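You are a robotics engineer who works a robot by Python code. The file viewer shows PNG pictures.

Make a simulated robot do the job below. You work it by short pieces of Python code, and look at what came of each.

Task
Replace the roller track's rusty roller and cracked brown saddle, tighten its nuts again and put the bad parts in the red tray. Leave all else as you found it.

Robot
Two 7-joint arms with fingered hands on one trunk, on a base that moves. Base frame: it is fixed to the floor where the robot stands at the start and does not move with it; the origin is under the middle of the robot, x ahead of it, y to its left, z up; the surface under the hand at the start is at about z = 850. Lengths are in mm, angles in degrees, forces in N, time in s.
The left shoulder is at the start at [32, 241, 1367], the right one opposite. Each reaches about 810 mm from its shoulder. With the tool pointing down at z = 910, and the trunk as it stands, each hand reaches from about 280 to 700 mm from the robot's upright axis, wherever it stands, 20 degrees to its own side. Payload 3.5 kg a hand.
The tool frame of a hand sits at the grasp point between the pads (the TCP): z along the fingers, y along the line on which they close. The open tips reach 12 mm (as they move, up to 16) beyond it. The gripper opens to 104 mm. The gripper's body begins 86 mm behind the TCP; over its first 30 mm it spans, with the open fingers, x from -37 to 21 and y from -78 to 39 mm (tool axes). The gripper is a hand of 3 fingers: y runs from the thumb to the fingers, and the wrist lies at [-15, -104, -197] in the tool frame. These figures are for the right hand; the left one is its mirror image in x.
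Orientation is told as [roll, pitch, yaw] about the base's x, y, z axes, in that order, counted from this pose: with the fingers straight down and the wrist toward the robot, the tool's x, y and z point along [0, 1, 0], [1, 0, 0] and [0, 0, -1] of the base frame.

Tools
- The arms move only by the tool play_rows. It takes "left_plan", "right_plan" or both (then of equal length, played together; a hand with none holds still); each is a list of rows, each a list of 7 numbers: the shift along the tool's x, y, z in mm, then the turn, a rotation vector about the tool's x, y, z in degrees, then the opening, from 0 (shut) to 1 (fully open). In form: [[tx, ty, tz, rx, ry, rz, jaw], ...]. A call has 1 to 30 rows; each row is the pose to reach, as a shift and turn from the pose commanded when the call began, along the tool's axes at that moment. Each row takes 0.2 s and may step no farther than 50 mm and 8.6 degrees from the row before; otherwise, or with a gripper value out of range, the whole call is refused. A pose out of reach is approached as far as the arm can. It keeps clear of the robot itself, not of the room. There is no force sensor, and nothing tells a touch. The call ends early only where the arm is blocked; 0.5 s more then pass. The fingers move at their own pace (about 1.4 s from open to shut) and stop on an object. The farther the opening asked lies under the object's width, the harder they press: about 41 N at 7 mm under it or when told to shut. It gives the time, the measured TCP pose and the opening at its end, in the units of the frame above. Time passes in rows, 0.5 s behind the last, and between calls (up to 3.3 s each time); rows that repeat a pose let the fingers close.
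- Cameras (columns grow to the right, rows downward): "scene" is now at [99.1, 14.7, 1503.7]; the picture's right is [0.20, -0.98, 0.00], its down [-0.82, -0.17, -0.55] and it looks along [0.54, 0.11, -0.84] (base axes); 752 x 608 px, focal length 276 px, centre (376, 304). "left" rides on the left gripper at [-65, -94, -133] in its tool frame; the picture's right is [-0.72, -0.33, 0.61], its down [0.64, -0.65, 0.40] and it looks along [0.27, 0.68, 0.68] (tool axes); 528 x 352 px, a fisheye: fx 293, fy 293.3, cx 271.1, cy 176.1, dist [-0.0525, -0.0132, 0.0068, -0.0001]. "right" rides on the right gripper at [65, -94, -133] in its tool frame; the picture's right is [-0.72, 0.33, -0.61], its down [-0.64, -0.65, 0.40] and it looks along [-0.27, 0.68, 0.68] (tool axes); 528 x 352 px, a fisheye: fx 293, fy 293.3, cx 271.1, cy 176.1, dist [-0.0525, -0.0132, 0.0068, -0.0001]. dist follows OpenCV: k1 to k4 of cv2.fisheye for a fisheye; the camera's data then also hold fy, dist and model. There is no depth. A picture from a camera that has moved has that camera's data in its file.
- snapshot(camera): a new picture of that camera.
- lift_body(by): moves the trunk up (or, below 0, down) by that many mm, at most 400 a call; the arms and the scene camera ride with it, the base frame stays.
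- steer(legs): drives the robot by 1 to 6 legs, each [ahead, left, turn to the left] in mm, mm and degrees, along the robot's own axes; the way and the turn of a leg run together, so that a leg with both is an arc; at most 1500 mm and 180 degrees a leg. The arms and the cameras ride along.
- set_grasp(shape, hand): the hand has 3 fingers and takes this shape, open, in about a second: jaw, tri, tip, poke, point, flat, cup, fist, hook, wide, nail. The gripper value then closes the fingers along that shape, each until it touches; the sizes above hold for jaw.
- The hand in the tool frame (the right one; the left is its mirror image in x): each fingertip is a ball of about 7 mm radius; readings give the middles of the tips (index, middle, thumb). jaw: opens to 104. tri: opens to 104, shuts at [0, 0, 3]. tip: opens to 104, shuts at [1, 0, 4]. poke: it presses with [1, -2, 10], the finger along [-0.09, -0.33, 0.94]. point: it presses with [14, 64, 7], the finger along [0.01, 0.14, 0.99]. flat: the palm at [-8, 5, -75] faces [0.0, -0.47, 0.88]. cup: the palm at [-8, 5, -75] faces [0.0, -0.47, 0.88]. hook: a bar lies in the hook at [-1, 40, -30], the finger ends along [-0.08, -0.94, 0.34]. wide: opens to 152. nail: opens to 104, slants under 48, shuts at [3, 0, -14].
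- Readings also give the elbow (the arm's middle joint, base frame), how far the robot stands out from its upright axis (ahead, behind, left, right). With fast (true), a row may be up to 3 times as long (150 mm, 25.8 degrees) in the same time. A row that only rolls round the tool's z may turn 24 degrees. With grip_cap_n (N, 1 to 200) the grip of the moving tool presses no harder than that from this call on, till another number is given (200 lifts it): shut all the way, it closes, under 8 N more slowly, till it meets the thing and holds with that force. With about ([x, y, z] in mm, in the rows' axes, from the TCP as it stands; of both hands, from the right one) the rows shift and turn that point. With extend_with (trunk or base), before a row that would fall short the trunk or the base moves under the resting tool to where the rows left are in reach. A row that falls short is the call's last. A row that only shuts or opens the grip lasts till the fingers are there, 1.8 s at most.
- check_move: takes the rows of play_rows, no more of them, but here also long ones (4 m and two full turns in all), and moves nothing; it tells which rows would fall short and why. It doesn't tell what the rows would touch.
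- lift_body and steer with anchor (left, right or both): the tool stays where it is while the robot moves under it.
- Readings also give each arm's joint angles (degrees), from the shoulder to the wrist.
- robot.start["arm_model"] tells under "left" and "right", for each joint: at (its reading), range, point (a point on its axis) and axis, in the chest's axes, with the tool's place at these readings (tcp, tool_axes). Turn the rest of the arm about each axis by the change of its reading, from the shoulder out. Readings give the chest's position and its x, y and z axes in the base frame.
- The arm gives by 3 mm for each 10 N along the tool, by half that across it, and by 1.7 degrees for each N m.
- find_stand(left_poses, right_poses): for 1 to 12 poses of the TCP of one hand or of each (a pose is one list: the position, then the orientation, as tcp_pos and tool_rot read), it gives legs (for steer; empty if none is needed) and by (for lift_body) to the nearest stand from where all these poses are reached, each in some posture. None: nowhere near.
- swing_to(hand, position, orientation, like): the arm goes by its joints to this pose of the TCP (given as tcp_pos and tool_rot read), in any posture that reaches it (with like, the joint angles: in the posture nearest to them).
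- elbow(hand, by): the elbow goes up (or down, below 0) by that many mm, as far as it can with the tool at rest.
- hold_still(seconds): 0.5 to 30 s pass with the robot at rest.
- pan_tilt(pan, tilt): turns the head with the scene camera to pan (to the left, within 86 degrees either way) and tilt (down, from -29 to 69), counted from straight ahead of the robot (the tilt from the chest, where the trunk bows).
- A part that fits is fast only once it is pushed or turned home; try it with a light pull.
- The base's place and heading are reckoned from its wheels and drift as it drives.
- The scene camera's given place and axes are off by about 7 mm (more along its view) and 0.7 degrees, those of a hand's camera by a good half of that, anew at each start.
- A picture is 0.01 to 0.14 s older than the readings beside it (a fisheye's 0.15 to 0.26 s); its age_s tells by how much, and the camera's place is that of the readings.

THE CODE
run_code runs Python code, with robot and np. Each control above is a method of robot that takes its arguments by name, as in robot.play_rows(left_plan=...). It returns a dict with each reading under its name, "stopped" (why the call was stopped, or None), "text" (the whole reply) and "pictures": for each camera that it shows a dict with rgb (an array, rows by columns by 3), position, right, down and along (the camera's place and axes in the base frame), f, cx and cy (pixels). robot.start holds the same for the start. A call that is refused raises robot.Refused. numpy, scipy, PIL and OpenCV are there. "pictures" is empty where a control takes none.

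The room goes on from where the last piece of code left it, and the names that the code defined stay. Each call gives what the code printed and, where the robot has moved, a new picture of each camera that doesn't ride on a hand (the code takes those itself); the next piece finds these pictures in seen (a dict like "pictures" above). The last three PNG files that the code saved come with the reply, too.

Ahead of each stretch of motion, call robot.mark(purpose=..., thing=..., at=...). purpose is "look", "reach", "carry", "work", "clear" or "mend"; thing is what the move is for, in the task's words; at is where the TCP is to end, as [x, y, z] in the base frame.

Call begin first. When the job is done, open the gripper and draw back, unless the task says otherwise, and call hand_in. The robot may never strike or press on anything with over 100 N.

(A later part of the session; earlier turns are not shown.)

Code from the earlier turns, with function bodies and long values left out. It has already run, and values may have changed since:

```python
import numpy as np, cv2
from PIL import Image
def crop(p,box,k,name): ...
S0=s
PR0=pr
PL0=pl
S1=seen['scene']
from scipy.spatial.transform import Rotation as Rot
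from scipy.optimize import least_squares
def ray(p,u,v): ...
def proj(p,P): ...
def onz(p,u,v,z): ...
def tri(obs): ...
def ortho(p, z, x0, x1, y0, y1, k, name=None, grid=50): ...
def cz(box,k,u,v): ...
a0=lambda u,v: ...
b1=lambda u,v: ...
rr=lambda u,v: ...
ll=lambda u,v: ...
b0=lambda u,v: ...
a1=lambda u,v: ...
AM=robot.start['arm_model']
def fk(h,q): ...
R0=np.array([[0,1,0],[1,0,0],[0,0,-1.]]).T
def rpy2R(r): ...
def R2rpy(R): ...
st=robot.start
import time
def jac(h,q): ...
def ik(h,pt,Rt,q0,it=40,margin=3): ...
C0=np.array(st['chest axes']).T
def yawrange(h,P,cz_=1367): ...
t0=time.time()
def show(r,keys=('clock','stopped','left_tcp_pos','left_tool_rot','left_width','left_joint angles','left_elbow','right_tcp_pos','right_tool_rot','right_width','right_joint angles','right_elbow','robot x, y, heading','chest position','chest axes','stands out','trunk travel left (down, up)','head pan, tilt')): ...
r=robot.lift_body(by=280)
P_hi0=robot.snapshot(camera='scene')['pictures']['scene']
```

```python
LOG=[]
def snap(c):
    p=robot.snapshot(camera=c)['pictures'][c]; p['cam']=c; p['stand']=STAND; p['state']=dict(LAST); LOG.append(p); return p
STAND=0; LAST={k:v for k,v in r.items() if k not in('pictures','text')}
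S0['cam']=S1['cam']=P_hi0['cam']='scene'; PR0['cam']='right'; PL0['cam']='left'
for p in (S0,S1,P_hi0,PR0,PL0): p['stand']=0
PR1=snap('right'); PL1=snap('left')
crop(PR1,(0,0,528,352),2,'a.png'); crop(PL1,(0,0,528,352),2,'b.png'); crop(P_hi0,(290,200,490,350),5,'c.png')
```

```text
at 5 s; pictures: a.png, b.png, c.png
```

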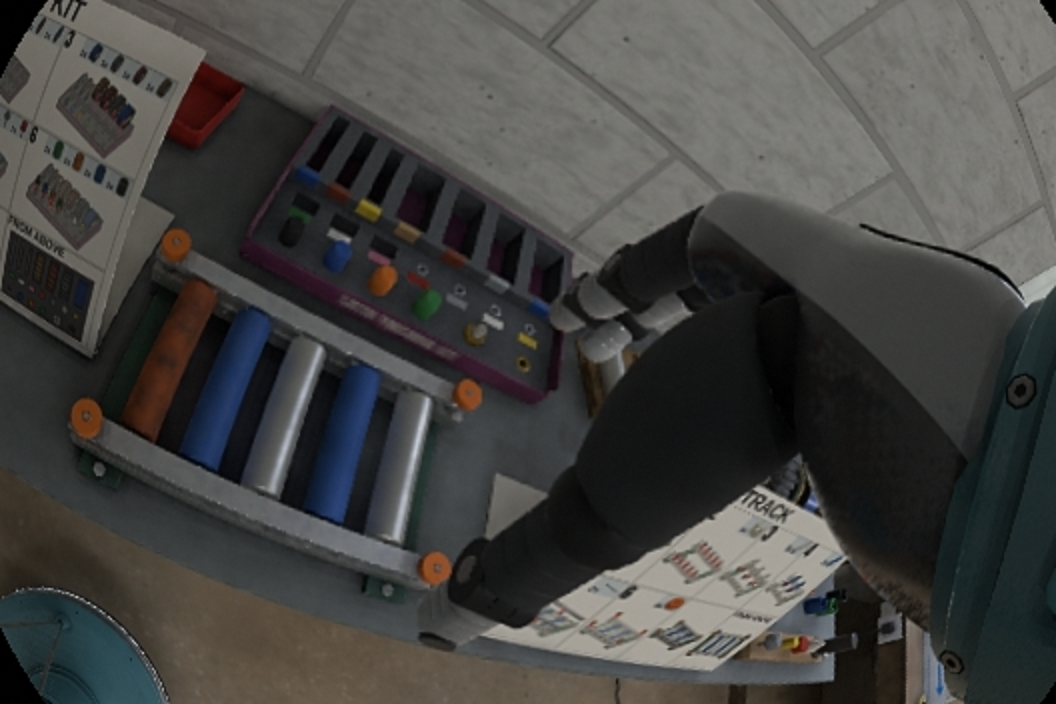

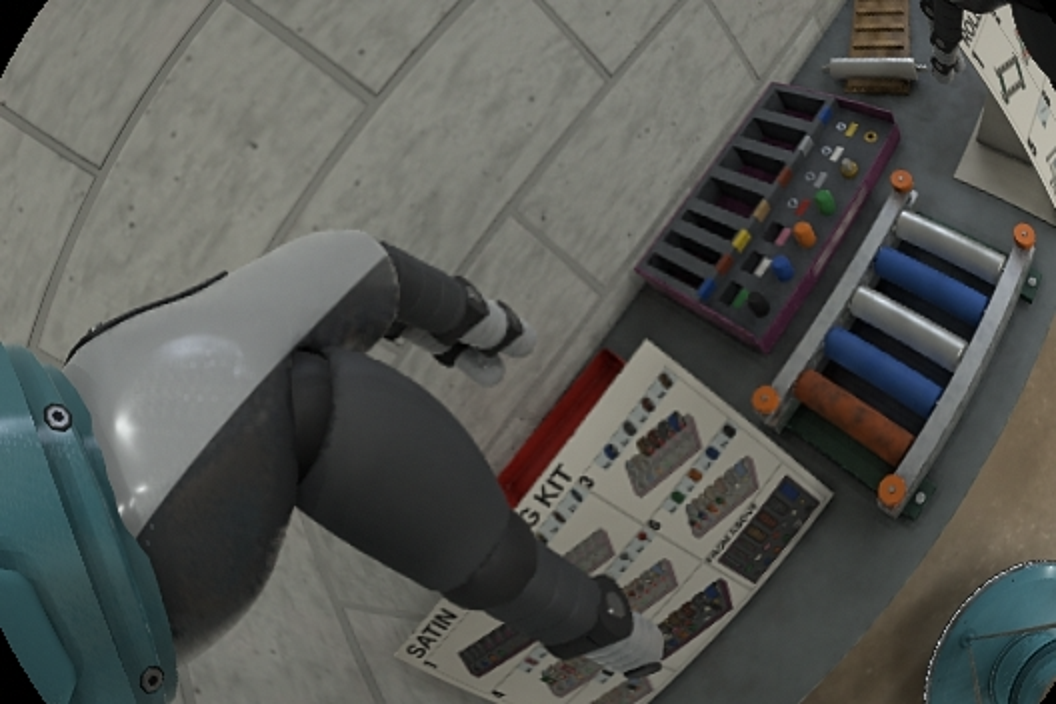

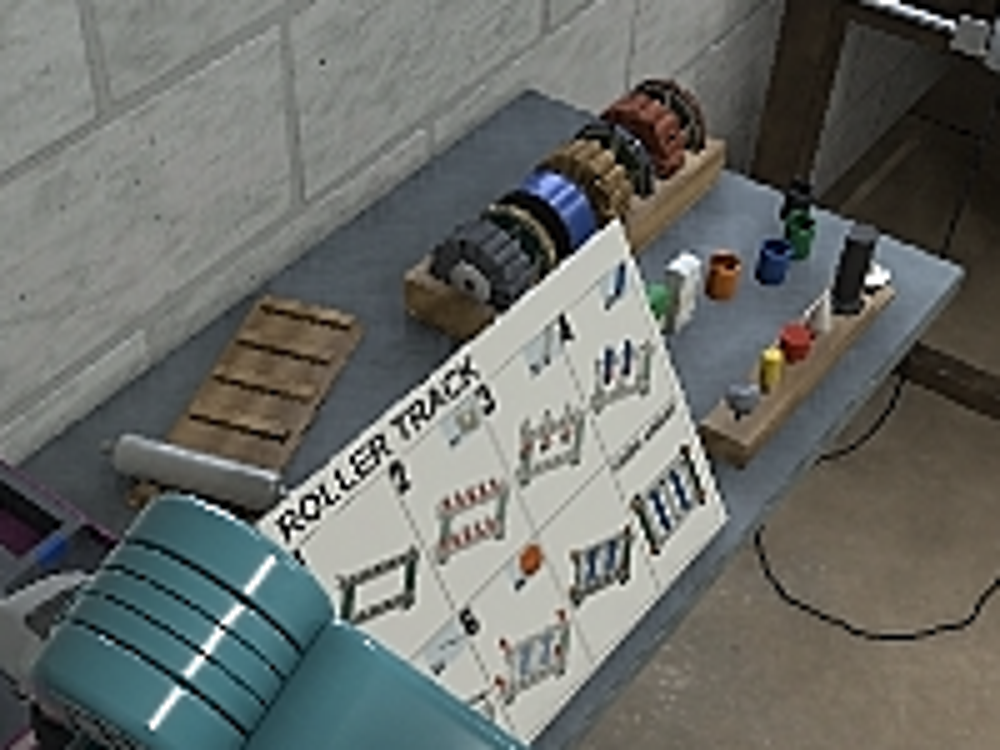

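```python
def upd(r):
    global LAST
    LAST={**LAST,**{k:v for k,v in r.items() if k not in('pictures','text')}}
    return r
def leg_to(x,y,hd):
    x0,y0,h0=LAST['robot x, y, heading']; th=np.radians(hd-h0); a=np.radians(h0)+th/2
    d=np.array([[np.cos(a),np.sin(a)],[-np.sin(a),np.cos(a)]])@np.array([x-x0,y-y0])/np.sinc(th/2/np.pi)
    return [float(d[0]),float(d[1]),float(hd-h0)]
robot.mark(purpose='reach',thing='roller track',at=[553,-170,1266])
r=upd(robot.steer(legs=[leg_to(114.6,-178,16.3)])); STAND=1
r=upd(robot.pan_tilt(pan=0,tilt=58)); show(r)
S2=snap('scene'); PR2=snap('right'); PL2=snap('left')
crop(PR2,(0,0,528,352),2,'a.png'); crop(PL2,(0,0,528,352),2,'b.png')
```

```text
clock 8.9
stopped None
left_tcp_pos [423.0, 89.4, 1382.1]
left_tool_rot [0.0, 0.1, 15.8]
left_width 103.7
left_joint angles [12.5, 7.2, -15.6, 138.9, -0.1, -113.4, 17.1]
left_elbow [149.2, 110.9, 1360.9]
right_tcp_pos [555.7, -177.8, 1266.2]
right_tool_rot [-0.1, 0.0, 15.8]
right_width 103.5
right_joint angles [9.8, 6.3, -27.1, 113.3, -6.9, -86.3, 27.4]
right_elbow [278.9, -407.5, 1354.8]
robot x, y, heading [114.9, -182.1, 15.7]
chest position [115.5, -181.5, 1647.6]
chest axes [[0.9624, 0.2716, 0.0004], [-0.2716, 0.9624, -0.0001], [-0.0004, 0.0, 1.0]]
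stands out [499.0, 240.0, 330.0, 324.0]
trunk travel left (down, up) [-740.0, 14.0]
head pan, tilt [0.1, 57.9]
at 9 s; pictures: scene, a.png, b.png
```

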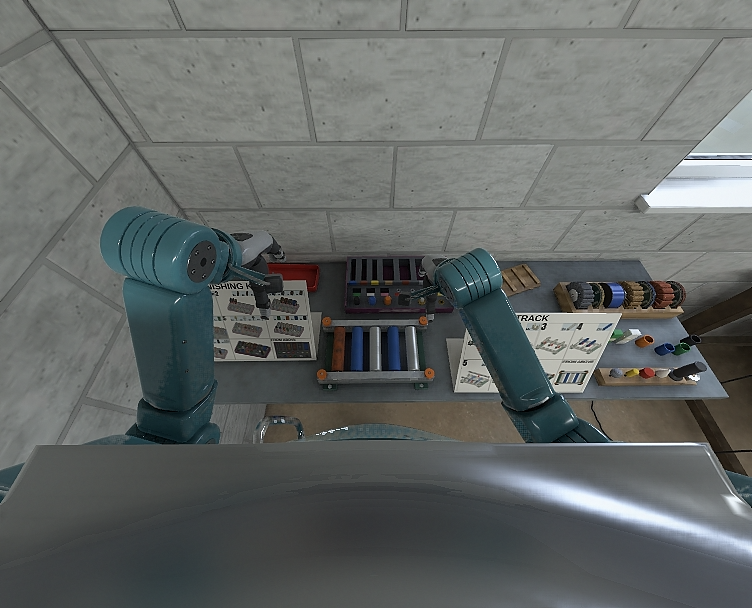

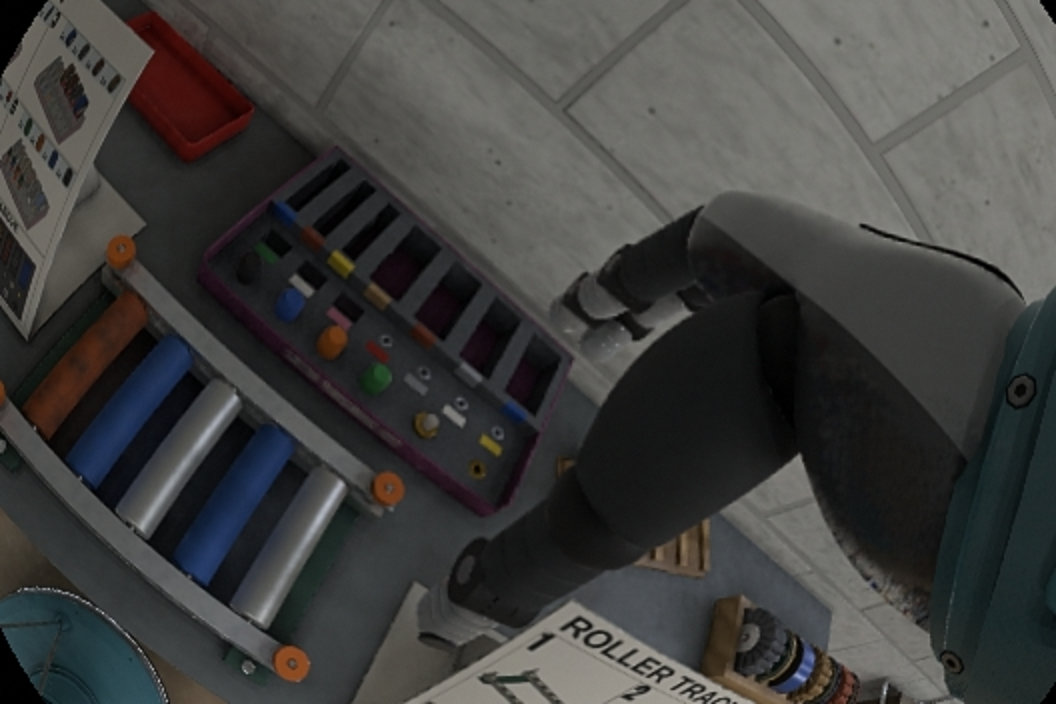

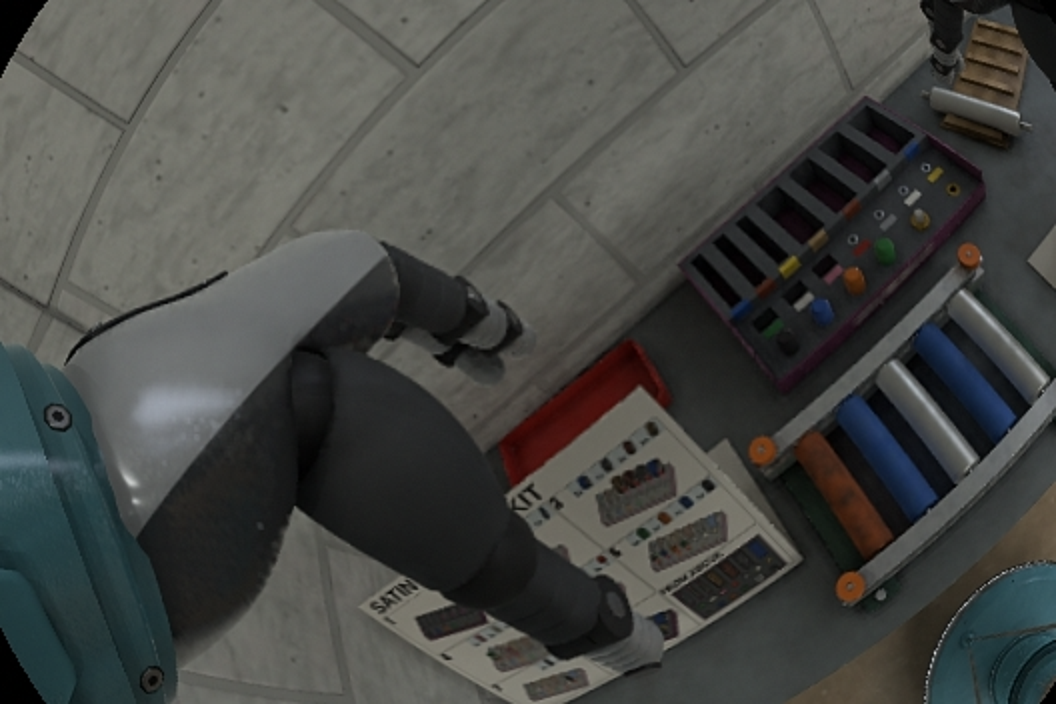

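```python
crop(S2,(490,240,740,410),5,'a.png'); crop(S2,(180,240,470,420),4,'b.png'); crop(PL1,(400,0,528,120),8,'c.png')
```

```text
at 9 s; pictures: a.png, b.png, c.png
```

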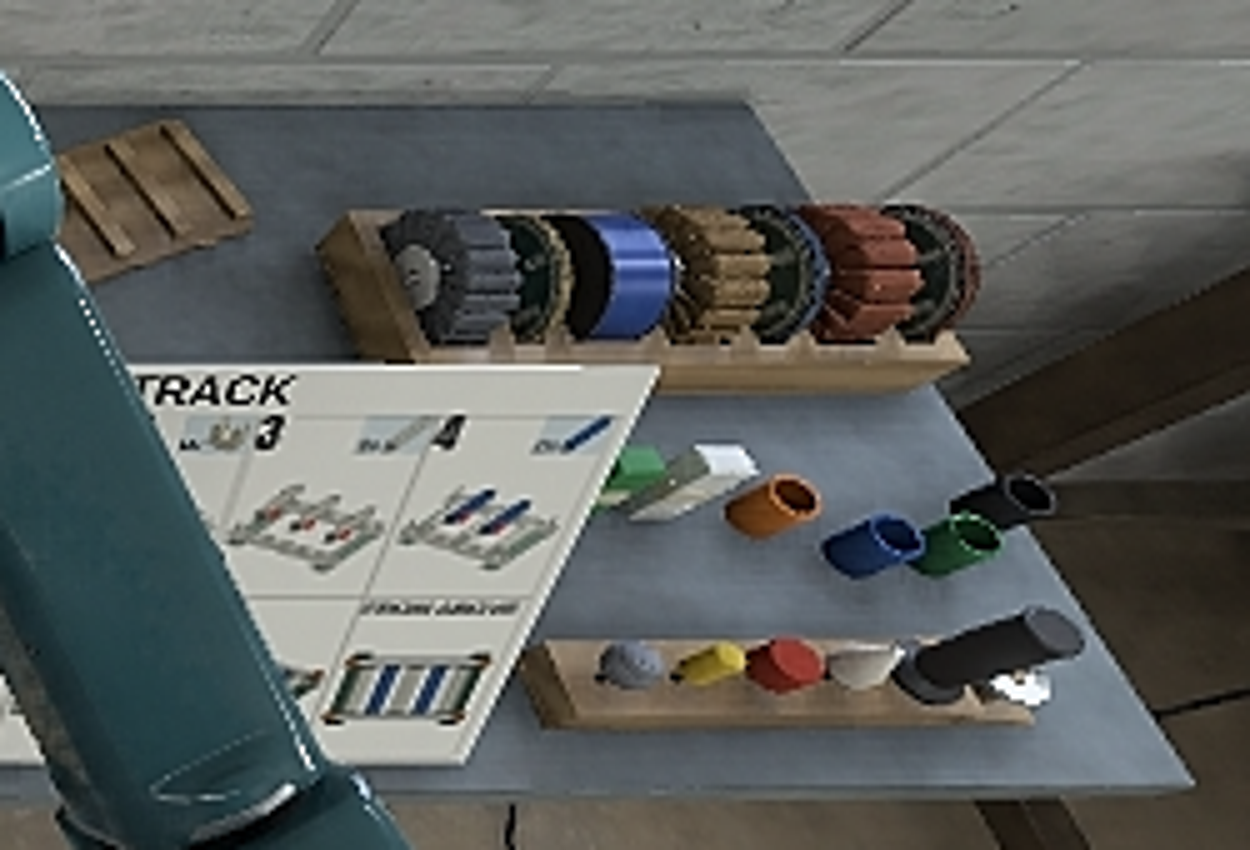

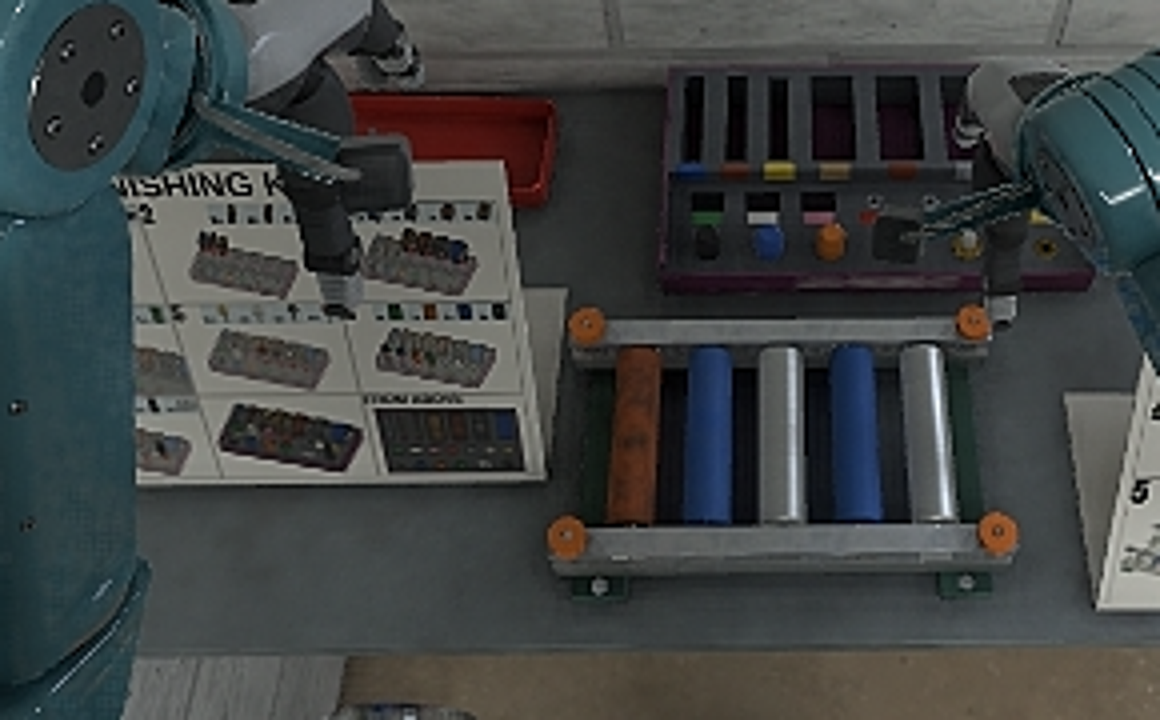

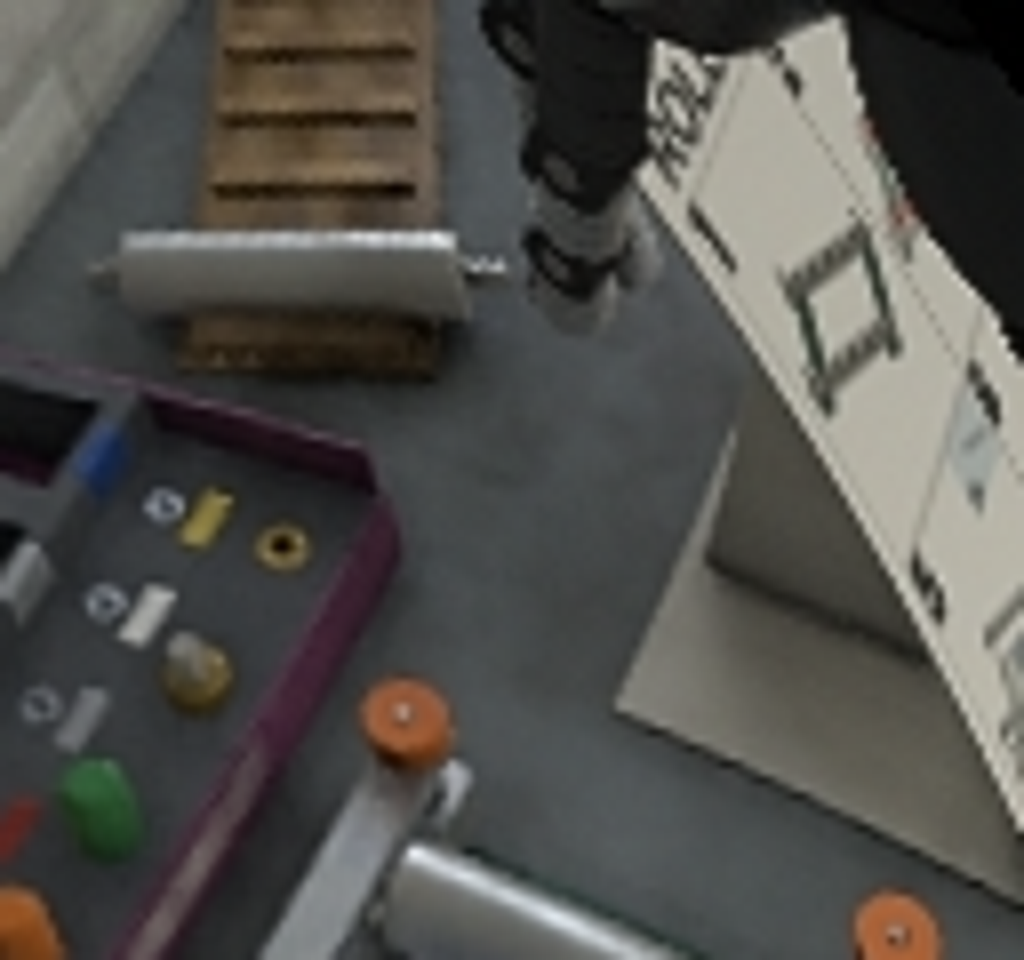

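```python
TH=np.radians(16.0)
def Rz(a): a=np.radians(a); return np.array([[np.cos(a),-np.sin(a),0],[np.sin(a),np.cos(a),0],[0,0,1]])
RB=Rz(16.0)
def B(n,u,z): return RB@np.array([n,u,z],float)
def toB(P): return RB.T@np.asarray(P,float)
def orthoB(p,z,n0,n1,u0,u1,k,name=None,grid=100,marks=True):
    xs=np.arange(n1,n0,-1/k); ys=np.arange(u1,u0,-1/k)
    X,Y=np.meshgrid(xs,ys,indexing='ij'); P=np.stack([X,Y,np.full_like(X,z)],-1)@RB.T
    uv=proj(p,P).astype(np.float32)
    if p.get('model')!='fisheye': uv[((P-p['position'])@p['along'])<0]=-10
    im=cv2.remap(np.ascontiguousarray(p['rgb']),uv[...,0],uv[...,1],cv2.INTER_CUBIC)
    if grid:
        for x in range(int(np.ceil(n0/grid))*grid,int(n1),grid):
            r=int(round((n1-x)*k)); cv2.line(im,(0,r),(12,r),(255,255,0),1); cv2.putText(im,str(x),(14,r+4),0,0.4,(255,255,0),1)
            if marks:
              for y in range(int(np.ceil(u0/grid))*grid,int(u1),grid):
                c=int(round((u1-y)*k)); cv2.drawMarker(im,(c,r),(0,255,255),cv2.MARKER_CROSS,5,1)
        for y in range(int(np.ceil(u0/grid))*grid,int(u1),grid):
            c=int(round((u1-y)*k)); cv2.line(im,(c,0),(c,12),(255,255,0),1); cv2.putText(im,str(y),(c-12,24),0,0.4,(255,255,0),1)
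    if name: Image.fromarray(im).save(name)
    return im
def save(name,ims,ax=0): Image.fromarray(np.concatenate(ims,ax)).save(name)
save('a.png',[orthoB(p,850,300,1000,-1400,800,0.6) for p in (S2,P_hi0)])
save('b.png',[orthoB(p,850,300,1000,-1400,800,0.6) for p in (PR2,PL2)])
save('c.png',[orthoB(p,850,300,1000,-1400,800,0.6) for p in (PR1,PL1)])
```

```text
at 9 s; pictures: a.png, b.png, c.png
```

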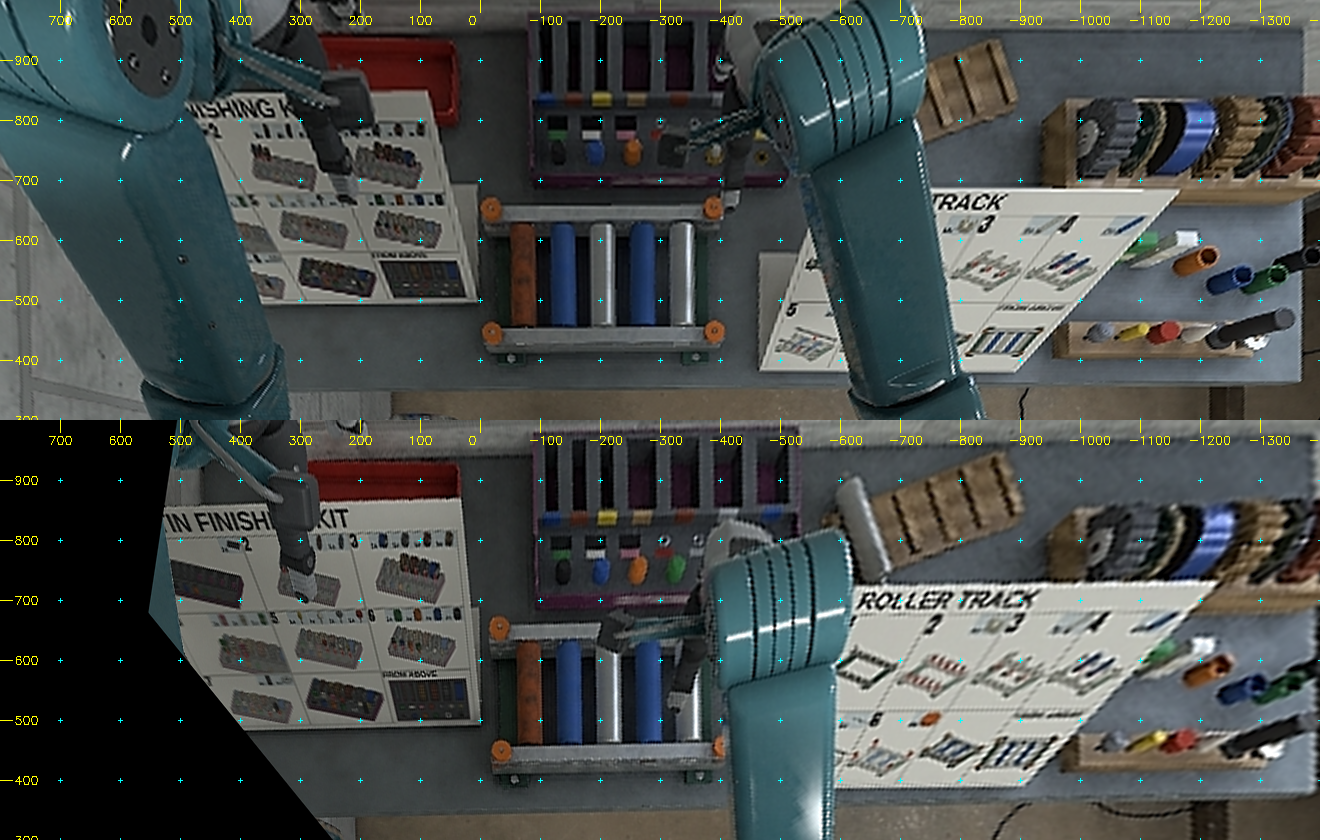

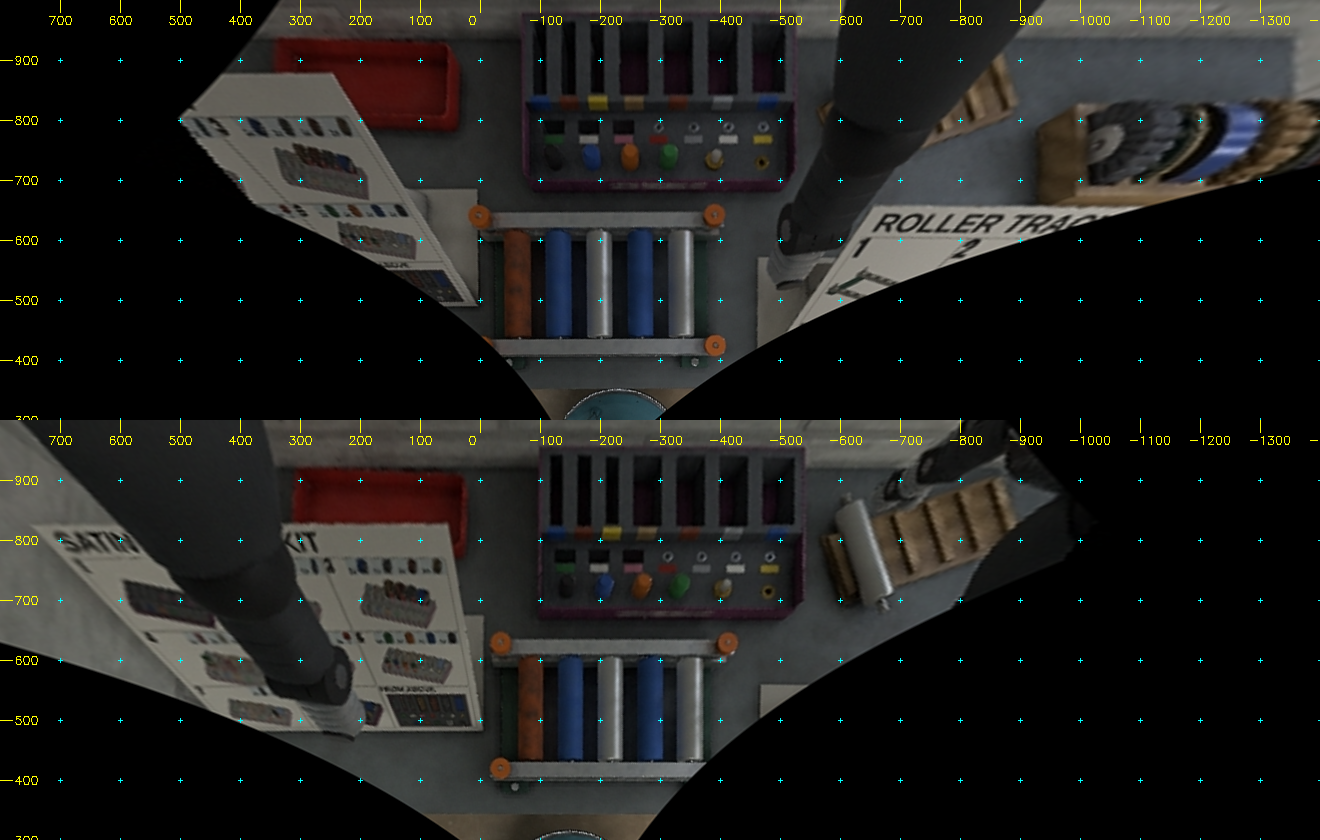

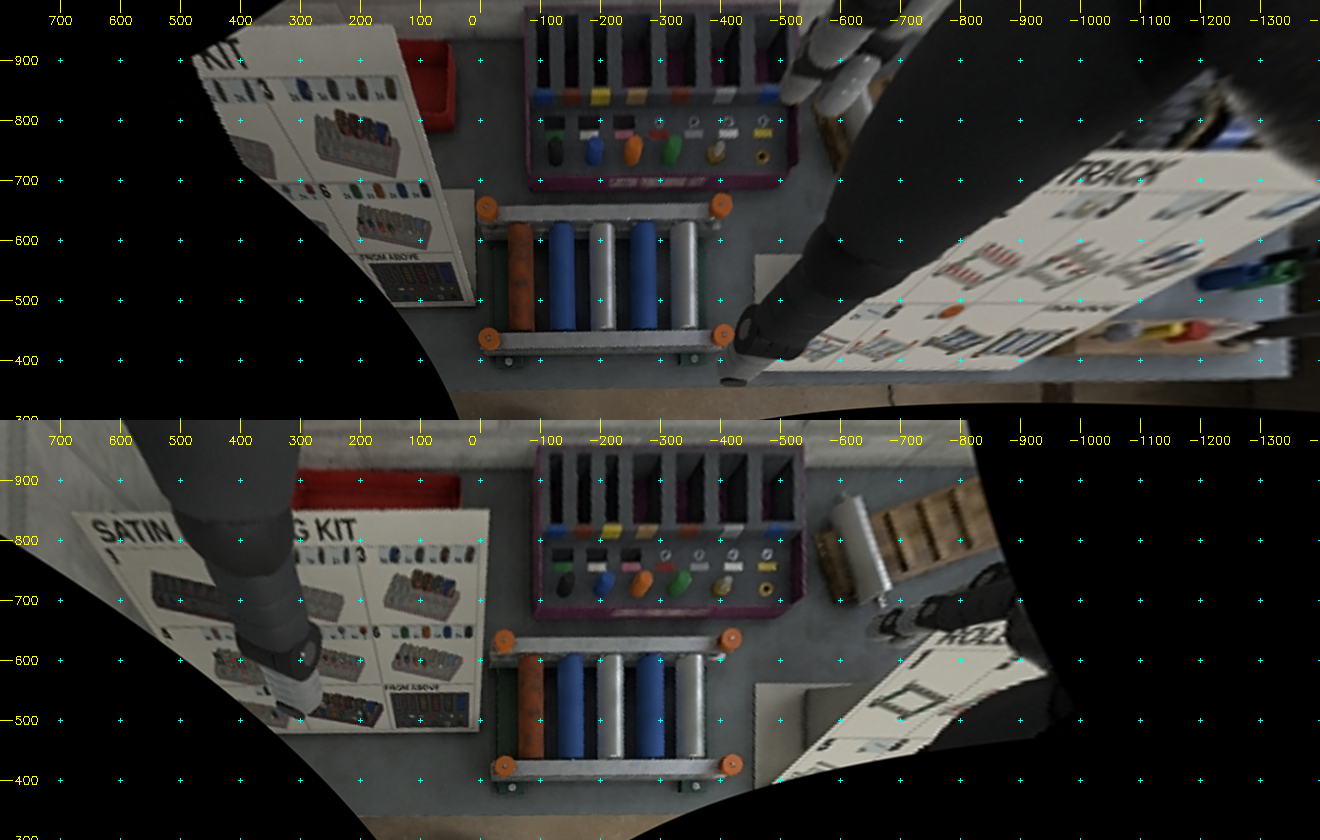

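```python
PICS=dict(S0=S0,S1=S1,SH=P_hi0,PR0=PR0,PL0=PL0,PR1=PR1,PL1=PL1,S2=S2,PR2=PR2,PL2=PL2)
OBS={}
def add(pn,box,k,**kw):
    for f,(u,v) in kw.items(): OBS[(pn,f)]=(np.array(cz(box,k,u,v)),0.7)
add('PR1',(0,0),2,FL=(176,243),FR=(468,394),NL=(86,418),NR=(435,567),bL=(99,468),bR=(387,591),ring=(522,364),LTR=(206,50),LBR=(94,358),Lf=(174,215),Rf=(497,474))
add('PL1',(0,0),2,FL=(765,399),FR=(901,180),NL=(892,490),NR=(1023,234),bL=(920,497),bR=(1032,282),ring=(870,136),LTR=(647,338),LBR=(833,494),Rf=(954,177))
add('PR2',(0,0),2,FL=(121,248),FR=(387,488),NR=(292,663),bR=(248,666),ring=(477,469),LTR=(154,50),LBR=(27,339),Lf=(146,224),Rf=(415,582),RTL=(572,600))
add('PL2',(0,0),2,FL=(762,449),FR=(968,255),NL=(850,587),bL=(880,595),ring=(953,189),LTR=(640,385),LBR=(802,560),Lf=(726,438),Rf=(1028,261))
add('S2',(180,240),4,FL=(587,324),FR=(972,321),NL=(566,535),NR=(997,532),bL=(599,586),bR=(965,582),ring=(1045,246),LTR=(502,161),LBR=(546,481),Lf=(568,288),Rf=(1065,393),RBL=(1097,610))
add('S0',(340,170),5,NL=(169,770),FL=(138,468),FR=(744,424),bL=(209,868),ring=(803,343),Rf=(870,547),LTR=(39,130),LBR=(92,722))
add('S0',(540,180),5,RTL=(176,190))
add('S1',(80,270),4,NL=(621,644),FL=(433,431),FR=(884,95),bL=(718,682),ring=(889,17),LTR=(93,248),LBR=(541,656),Lf=(375,456))
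add('S1',(280,160),5,RTL=(272,373),RBL=(505,840),Rf=(272,692))
add('PR0',(0,60),4,NL=(109,142),bL=(126,417),LBR=(176,80))
add('PR0',(0,0),2,RBL=(686,617))
add('PL0',(0,0),2,NL=(851,389),FL=(648,270),bL=(907,419),LTR=(411,145),LBR=(765,420),NR=(1017,42),bR=(1040,116))
CAL={c:np.zeros(6) for c in('scene','left','right')}; STO={0:np.zeros(3),1:np.zeros(3)}; PIC_E={}; REF_STAND=1
def cal(p,CAL_=None,STO_=None,e=None):
    CAL_=CAL if CAL_ is None else CAL_; STO_=STO if STO_ is None else STO_
    c=CAL_[p['cam']].copy()
    if e is not None: c=c+e
    R=np.array([p['right'],p['down'],p['along']]).T; U,_,Vt=np.linalg.svd(R); R=U@Vt
    pos=p['position']+R@c[:3]; R=R@Rot.from_rotvec(np.radians(c[3:])).as_matrix()
    so=STO_.get(p['stand'],np.zeros(3)); Q=Rz(so[2]); o=np.array([500.,0,0])
    pos=Q@(pos-o)+o+np.array([so[0],so[1],0]); R=Q@R
    q=dict(p); q.update(position=pos,right=R[:,0],down=R[:,1],along=R[:,2]); return q
def calp(n): return cal(PICS[n],e=PIC_E.get(n))
PT={}
from scipy.sparse import lil_matrix
def BA(extra=None,verbose=True):
    feats=sorted({f for _,f in OBS if sum(1 for (_,g) in OBS if g==f)>=2}); pn=sorted({n for n,f in OBS if f in feats})
    for f in feats:
        if f not in PT: PT[f]=tri([(calp(n),*o[0]) for (n,g),o in OBS.items() if g==f])[0]
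    sts=[k for k in sorted({PICS[n]['stand'] for n in pn}) if k!=REF_STAND]
    cams=['scene','left','right']
    x0=np.concatenate([CAL[c] for c in cams]+[STO.get(k,np.zeros(3)) for k in sts]+[PIC_E.get(n,np.zeros(6)) for n in pn]+[PT[f] for f in feats])
    fi={f:i for i,f in enumerate(feats)}
    by={n:[(fi[f],o[0],o[1]) for (m,f),o in OBS.items() if m==n and f in fi] for n in pn}
    by={n:(np.array([a for a,_,_ in v]),np.array([b for _,b,_ in v]),np.array([c for _,_,c in v])) for n,v in by.items()}
    def un(x):
        C={c:x[6*i:6*i+6] for i,c in enumerate(cams)}; i=18
        S={k:x[i+3*j:i+3*j+3] for j,k in enumerate(sts)}; S[REF_STAND]=np.zeros(3); i+=3*len(sts)
        E={n:x[i+6*j:i+6*j+6] for j,n in enumerate(pn)}; i+=6*len(pn)
        return C,S,E,x[i:].reshape(-1,3)
    def res(x):
        C,S,E,P=un(x); r=[]
        for n in pn:
            idx,uv,sg=by[n]; d=((proj(cal(PICS[n],C,S,E[n]),P[idx])-uv)/sg[:,None]).ravel()
            r.append(np.sign(d)*np.sqrt(2*4*(np.sqrt(1+d*d/4)-1)))
        r.append(C['scene']/[4,4,6,.45,.45,.45]); r.append(C['left']/[2.5,2.5,3.5,.27,.27,.27]); r.append(C['right']/[2.5,2.5,3.5,.27,.27,.27])
        for k in sts: r.append(S[k]/[6,6,.6])
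        for n in pn: r.append(E[n]/[.4,.4,.4,.07,.07,.07])
        if extra: r.append(extra({f:P[i] for f,i in fi.items()},C))
        return np.concatenate(r)
    sol=least_squares(res,x0,method='lm',max_nfev=len(x0)*15)
    C,S,E,P=un(sol.x); CAL.update(C); STO.update(S); PIC_E.update(E); PT.update({f:P[i] for f,i in fi.items()})
    if verbose:
        for c in cams: print(c,CAL[c].round(2))
        print({k:v.round(2) for k,v in STO.items()})
        for n in pn:
            idx,uv,sg=by[n]; d=proj(calp(n),P[idx])-uv; print(n,len(idx),'rms %.2f'%np.sqrt((d**2).mean()),'E',E[n].round(2),[feats[i] for i,e in zip(idx,d) if np.abs(e).max()>1.3])
    return sol
sol=BA()
for f in PT: print(f,toB(PT[f]).round(1))
```

```text
scene [-0.4  -0.73  5.26 -0.69  0.17  0.1 ]
left [-2.17 -1.24 -0.92  0.   -0.22 -0.22]
right [-1.08  3.45 -2.01 -0.32  0.13 -0.14]
{0: array([ 2.34, -5.09, -0.52]), 1: array([0., 0., 0.])}
PL0 7 rms 0.41 E [ 0.01 -0.08  0.07  0.01 -0.02 -0.  ] []
PL1 10 rms 0.30 E [ 0.03  0.01 -0.1   0.01  0.04 -0.01] []
PL2 9 rms 0.25 E [-0.09  0.04  0.01 -0.01 -0.03 -0.01] []
PR0 4 rms 0.28 E [-0.04  0.05 -0.01 -0.   -0.01 -0.01] []
PR1 11 rms 0.38 E [ 0.08 -0.01 -0.07 -0.01  0.02  0.01] []
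PR2 10 rms 0.20 E [-0.07  0.06  0.05 -0.   -0.   -0.01] []
S0 9 rms 0.20 E [-0.01 -0.04  0.01  0.01 -0.01 -0.01] []
S1 11 rms 0.25 E [-0.06  0.04  0.   -0.03 -0.03  0.  ] []
S2 12 rms 0.20 E [ 0.07 -0.    0.01 -0.    0.04  0.01] []
FL [600.9 -38.4 925.2]
FR [ 600.6 -374.4  926.6]
LBR [486.4  -2.2 851.9]
LTR [ 636.    -1.7 1115.3]
Lf [676.5  -2.2 854.3]
NL [413.6 -38.7 926.7]
NR [ 415.4 -377.   922.8]
RBL [ 369.6 -462.8  862. ]
RTL [ 523.5 -468.  1113.6]
Rf [ 563.5 -466.1  853.6]
bL [391.1 -56.4 863.4]
bR [ 391.8 -358.6  861.8]
ring [ 702.5 -460.1  883.6]
at 9 s; pictures: none, as the robot has not moved
```

```python
def draw(p,box,k,lines,name=None,col=(0,255,0)):
    im=np.array(Image.fromarray(p['rgb']).crop(box).resize(((box[2]-box[0])*k,(box[3]-box[1])*k),Image.BICUBIC))
    im=(255*(im/255.)**0.75).astype(np.uint8).copy()
    for L in lines:
        c=col
        if isinstance(L,tuple): L,c=L
        uv=(proj(p,np.asarray(L,float)@RB.T)-box[:2]+.5)*k-.5
        if len(uv)==1: cv2.drawMarker(im,tuple(int(round(x)) for x in uv[0]),c,cv2.MARKER_CROSS,9,1)
        else: cv2.polylines(im,[np.round(uv*16).astype(np.int32)],False,c,1,cv2.LINE_AA,4)
    if name: Image.fromarray(im).save(name)
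    return im
def circ(n,u,z,r): a=np.linspace(0,2*np.pi,50); return np.c_[n+r*np.cos(a),u+r*np.sin(a),np.full(50,z)]
def circn(n,u,z,r): a=np.linspace(0,2*np.pi,50); return np.c_[np.full(50,n),u+r*np.cos(a),z+r*np.sin(a)]
def seg(*P): return np.concatenate([np.linspace(P[i],P[i+1],20) for i in range(len(P)-1)])
def rect(n0,n1,u0,u1,z): return seg([n0,u0,z],[n1,u0,z],[n1,u1,z],[n0,u1,z],[n0,u0,z])
L=[circ(413.6,-38.7,926,16),circ(413.6,-38.7,910,16),(rect(402,426,-390,-25,910),(255,255,0)),(rect(402,426,-390,-25,888),(0,255,255))]
draw(calp('PR0'),(0,60,120,200),8,L,'a.png')
draw(calp('PL0'),(390,150,480,240),10,L,'b.png')
save('c.png',[orthoB(calp(n),908,380,640,-420,0,1.5,grid=50,marks=False) for n in ('PR1','PL1')],1)
```

```text
at 9 s; pictures: a.png, b.png, c.png
```

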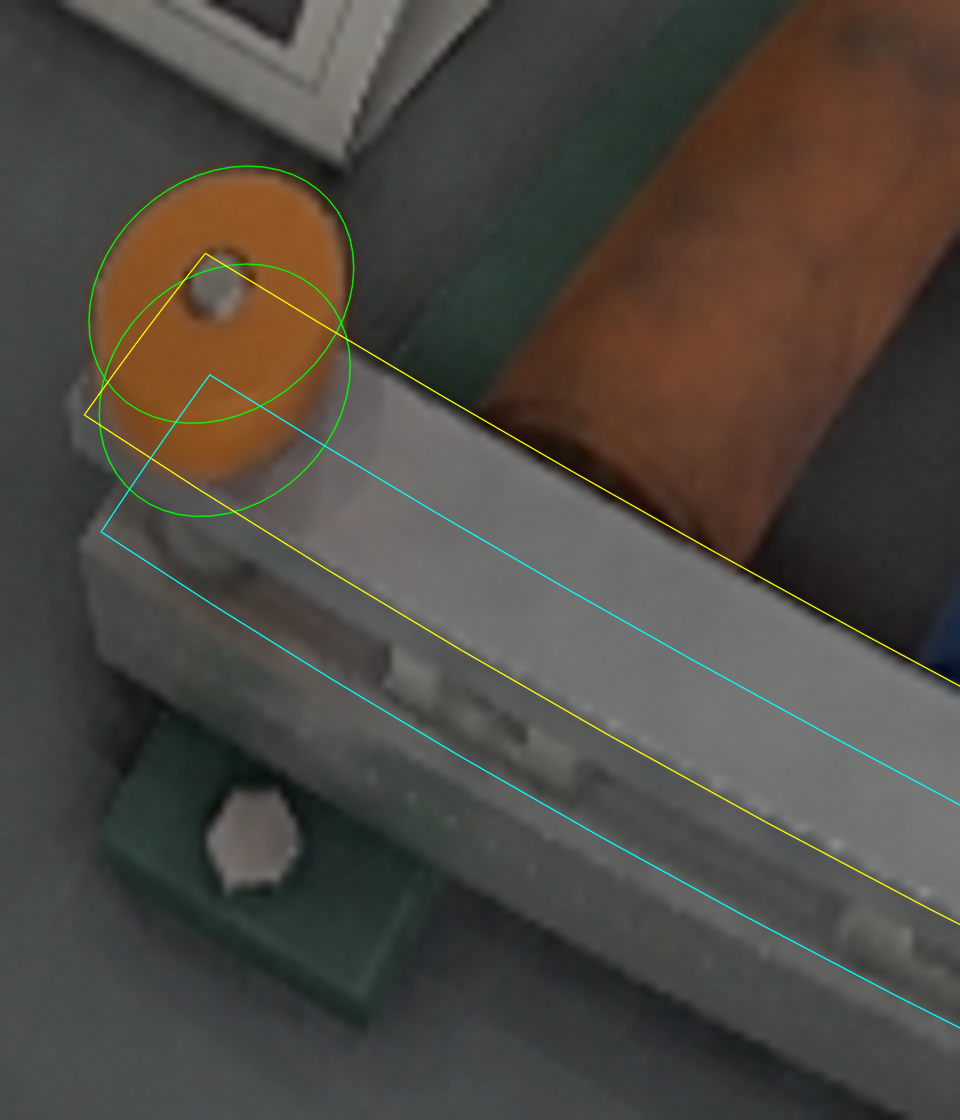

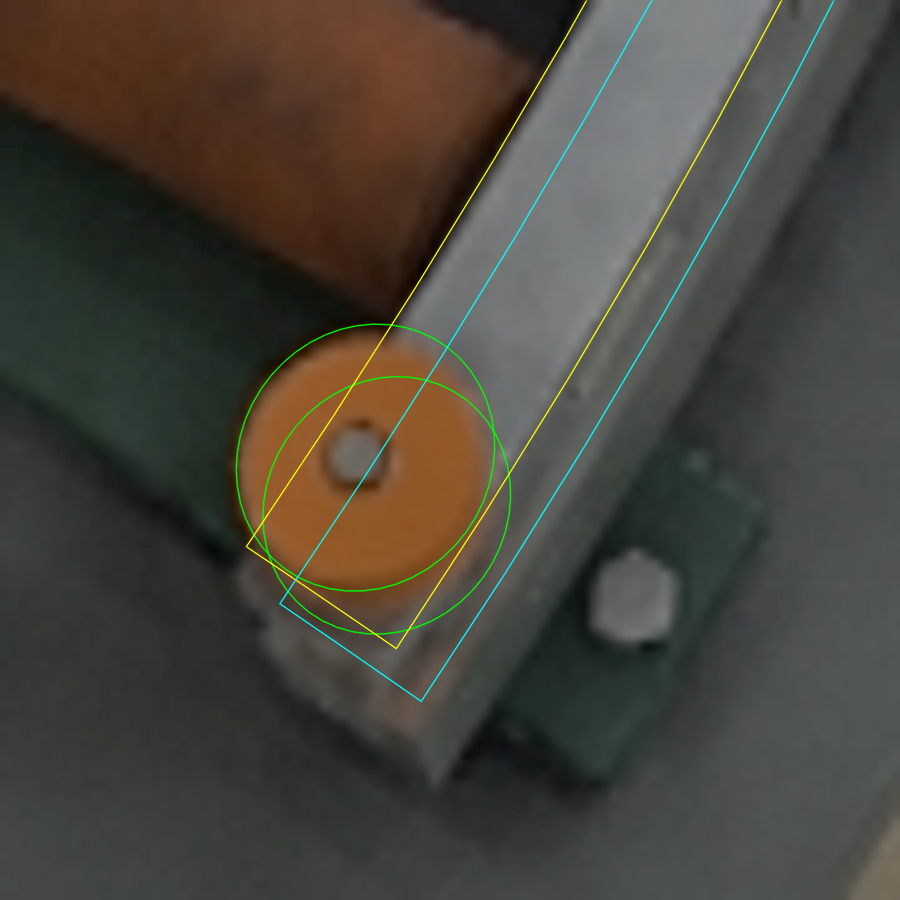

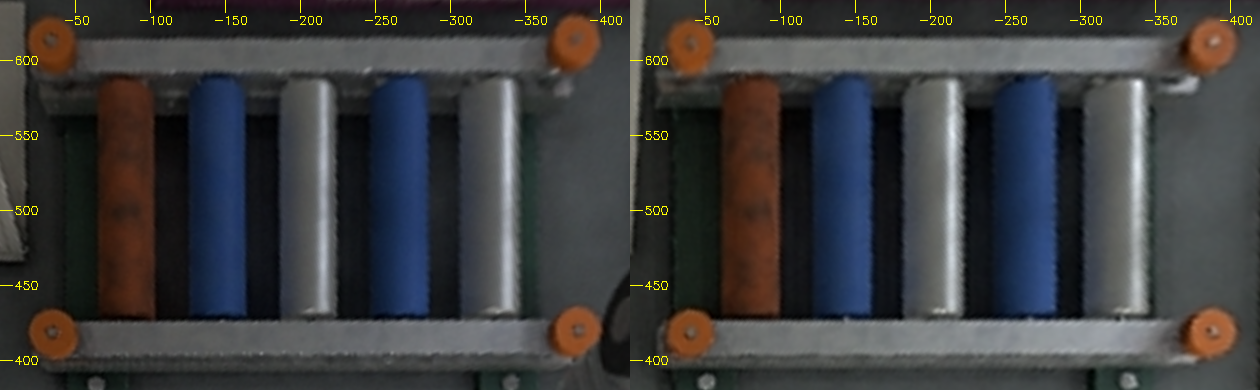

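```python
def RT(yaw,roll=0,pitch=0):
    # bench-frame yaw; roll leans the hand toward its tool -x (roll>0 -> body toward -u at yaw 0); pitch>0 leans the body toward the wrist side
    return RB@Rz(yaw)@Rot.from_euler('y',-pitch,degrees=True).as_matrix()@Rot.from_euler('x',roll,degrees=True).as_matrix()@R0
print(toB(RT(0,12,0)@[0,0,-100]),toB(RT(0,0,12)@[0,0,-100]))
def chest_at(z,bow,n0=None,u0=None,hd=None):
    x,y,h=LAST['robot x, y, heading']
    if n0 is not None: x,y,_=B(n0,u0,0); h=16 if hd is None else hd
    C=Rz(h)@Rot.from_euler('y',bow,degrees=True).as_matrix()
    return C,np.array([x,y,z])+Rz(h)@[375*np.sin(np.radians(bow)),0,0]
def yr(h,P,roll,Cc,y0):
    C,c=Cc; out=[]
    q0,ok=ik(h,C.T@(P-c),C.T@RT(y0,roll),[15,16,-36,115,-2,-88,39],80)
    if not ok: return None
    for sg in (-1,1):
        q=q0.copy(); y=y0
        while abs(y)<200:
            q2,ok=ik(h,C.T@(P-c),C.T@RT(y+sg*5,roll),q)
            if not ok: break
            q=q2;y+=sg*5
        out.append(y)
    return out
for z,bow in ((1367,2),(1330,3),(1290,4)):
    Cc=chest_at(z,bow)
    print(z,'NL',yr('left',B(414,-38.7,926),0,Cc,-20),yr('left',B(414,-38.7,926),8,Cc,-20),'FL',yr('left',B(601,-38.5,926),12,Cc,0),'NR',yr('right',B(415,-376,926),0,Cc,20),'FR',yr('right',B(601,-375,926),-12,Cc,0))
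print(toB([*LAST['robot x, y, heading'][:2],0]))
import inspect
print([m for m in dir(robot) if not m.startswith('_')])
```

```text
[-8.88178420e-16 -2.07911691e+01  9.78147601e+01] [-2.07911691e+01  8.88178420e-16  9.78147601e+01]
1367 NL [-200, 95] [-200, 85] FL [-115, 70] NR [-95, 200] FR [-70, 110]
1330 NL [-200, 85] [-200, 75] FL [-125, 80] NR [-85, 200] FR [-80, 125]
1290 NL [-200, 75] [-200, 65] FL [-140, 95] NR [-75, 200] FR [-95, 135]
[  60.25540637 -206.71648701    0.        ]
['Refused', 'start']
at 9 s; pictures: none, as the robot has not moved
```

```python
from scipy.spatial.transform import Slerp
CMD={}; JAW={'left':1.0,'right':1.0}
def meas(h): return np.array(LAST[h+'_tcp_pos'],float), rpy2R(LAST[h+'_tool_rot'])
def sync(hs=('left','right')):
    for h in hs: CMD[h]=meas(h)
sync()
def ang(Ra,Rb): return np.degrees(np.linalg.norm(Rot.from_matrix(Ra.T@Rb).as_rotvec()))
def lin(a,b,n,ease=True):
    # a,b=(p,R,jaw); n rows
    out=[]; rv=Rot.from_matrix(a[1].T@b[1]).as_rotvec()
    for i in range(1,n+1):
        t=i/n
        if ease and n>=4: t=0.5*t+0.5*(1-np.cos(np.pi*t))/2
        out.append((a[0]+(b[0]-a[0])*t,a[1]@Rot.from_rotvec(rv*t).as_matrix(),a[2]+(b[2]-a[2])*t))
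    return out
def nrows(a,b,v=40,w=8.3,ease=True):
    k=1.29 if ease else 1
    return max(1,int(np.ceil(k*max(np.linalg.norm(a[0]-b[0])/v,ang(a[1],b[1])/w))))
def cur(h): return (CMD[h][0].copy(),CMD[h][1].copy(),JAW[h])
def torows(h,path):
    p0,Rc=CMD[h]
    return [[*map(float,Rc.T@(p-p0)),*map(float,np.degrees(Rot.from_matrix(Rc.T@R).as_rotvec())),float(np.clip(j,0,1))] for p,R,j in path]
def brief(hs=('left','right')):
    for h in hs:
        p,R=meas(h); e=toB(p-CMD[h][0]); er=np.degrees(toB(Rot.from_matrix(R@CMD[h][1].T).as_rotvec()))
        print(' ',h,'B',toB(p).round(1),'rot',R2rpy(RB.T@R).round(1),'err',e.round(1),er.round(2),'w',LAST[h+'_width'],'tips',LAST[h+'_fingertips'])
def play(left=None,right=None,quiet=False,**kw):
    P={h:list(p) for h,p in (('left',left),('right',right)) if p}
    n=max(len(p) for p in P.values())
    for h in P: P[h]+= [P[h][-1]]*(n-len(P[h]))
    nch=int(np.ceil(n/30)); sz=int(np.ceil(n/nch))
    for i in range(0,n,sz):
        r=upd(robot.play_rows(**{h+'_plan':torows(h,P[h][i:i+sz]) for h in P},**kw))
        if r['stopped']:
            print('STOPPED',r['stopped']); print(r['text']); brief(P.keys()); raise RuntimeError('stopped')
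        for h in P:
            l=P[h][i:i+sz][-1]; CMD[h]=(l[0].copy(),l[1].copy()); JAW[h]=l[2]
    if not quiet: print('t',r['clock']); brief(P.keys())
    return r
def check(left=None,right=None):
    r=robot.check_move(**{h+'_plan':torows(h,p) for h,p in (('left',left),('right',right)) if p}); print(r['text']); return r
def W(n,u,z,yaw,roll=0,pitch=0,jaw=0.44,off=(0,0,0)):
    R=RT(yaw,roll,pitch); return (B(n,u,z)-R@np.array(off,float),R,jaw)
OFF={'left':(2,0.3,0),'right':(-2,0.3,0)}
NUT={'NL':[414,-38.7],'NR':[414.5,-376],'FL':[601,-38.5],'FR':[601,-375]}
a=W(*NUT['NL'],1330,-130,off=OFF['left']); b=W(*NUT['NR'],1330,-70,off=OFF['right'])
n=max(nrows(cur('left'),a),nrows(cur('right'),b)); print(n)
pl_=lin(cur('left'),a,n); pr_=lin(cur('right'),b,n)
_=check(pl_,pr_)
```

```text
21
right hand would fall short: row 15, 16, 17, 18, 19, 20, 21 (row 15: the arm would meet the robot's body; short by 6.0 mm and 4.0 degrees; another posture of the arm reaches the last pose; with extend_with the robot looks for a place from which the rows are in reach)
left fingertips at the last pose, as now bent (base frame): [[379.0, 28.0, 1327.0], [394.0, 20.0, 1326.0], [432.0, 132.0, 1328.0]]
right fingertips at the last pose, as now bent (base frame): [[542.0, -289.0, 1326.0], [529.0, -300.0, 1325.0], [468.0, -198.0, 1328.0]]
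at 9 s; pictures: scene
```

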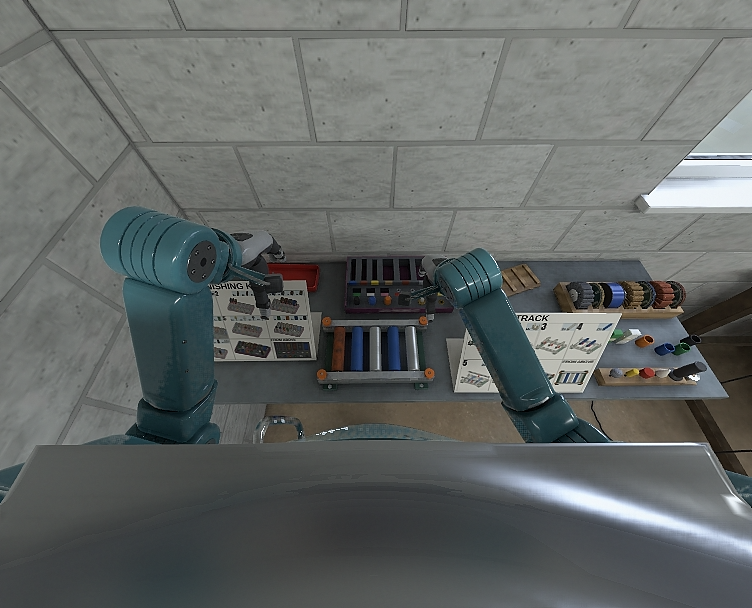

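```python
def chk(h,path):
    r=robot.check_move(**{h+'_plan':torows(h,path)}); print(r['text'].split('\n')[0][:330])
for z in (1272,1240):
    print(z)
    chk('right',[W(*NUT['NR'],z,y,off=OFF['right']) for y in [0,-10,-20,-30,-40,-50,-60,-70,-80]])
    chk('right',[W(*NUT['NR'],z,y,off=OFF['right']) for y in [0,20,40,60,80,100,120,140,160]])
    chk('right',[W(*NUT['FR'],z,y,-12,off=OFF['right']) for y in [0,-10,-20,-30,-40,-50,-60,-70,-80,-90]])
    chk('left',[W(*NUT['FL'],z,y,12,off=OFF['left']) for y in [0,10,20,30,40,50,60,70,80,90]])
```

```text
1272
every row is in reach
every row is in reach
right hand would fall short: row 10 (row 10: the arm is stretched; short by 3.0 mm and 11.0 degrees; the last pose is in reach with the trunk moved by -100.0 mm; with extend_with the robot looks for a place from which the rows are in reach)
left hand would fall short: row 10 (row 10: the arm is stretched; short by 2.0 mm and 11.0 degrees; the last pose is in reach with the trunk moved by -100.0 mm; with extend_with the robot looks for a place from which the rows are in reach)
1240
every row is in reach
every row is in reach
right hand would fall short: row 9, 10 (row 9: the arm is stretched; short by 3.0 mm and 7.0 degrees; the last pose is in reach with the trunk moved by -150.0 mm; with extend_with the robot looks for a place from which the rows are in reach)
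left hand would fall short: row 9, 10 (row 9: the arm is stretched; short by 2.0 mm and 6.0 degrees; the last pose is in reach with the trunk moved by -100.0 mm; with extend_with the robot looks for a place from which the rows are in reach)
at 9 s; pictures: scene
```

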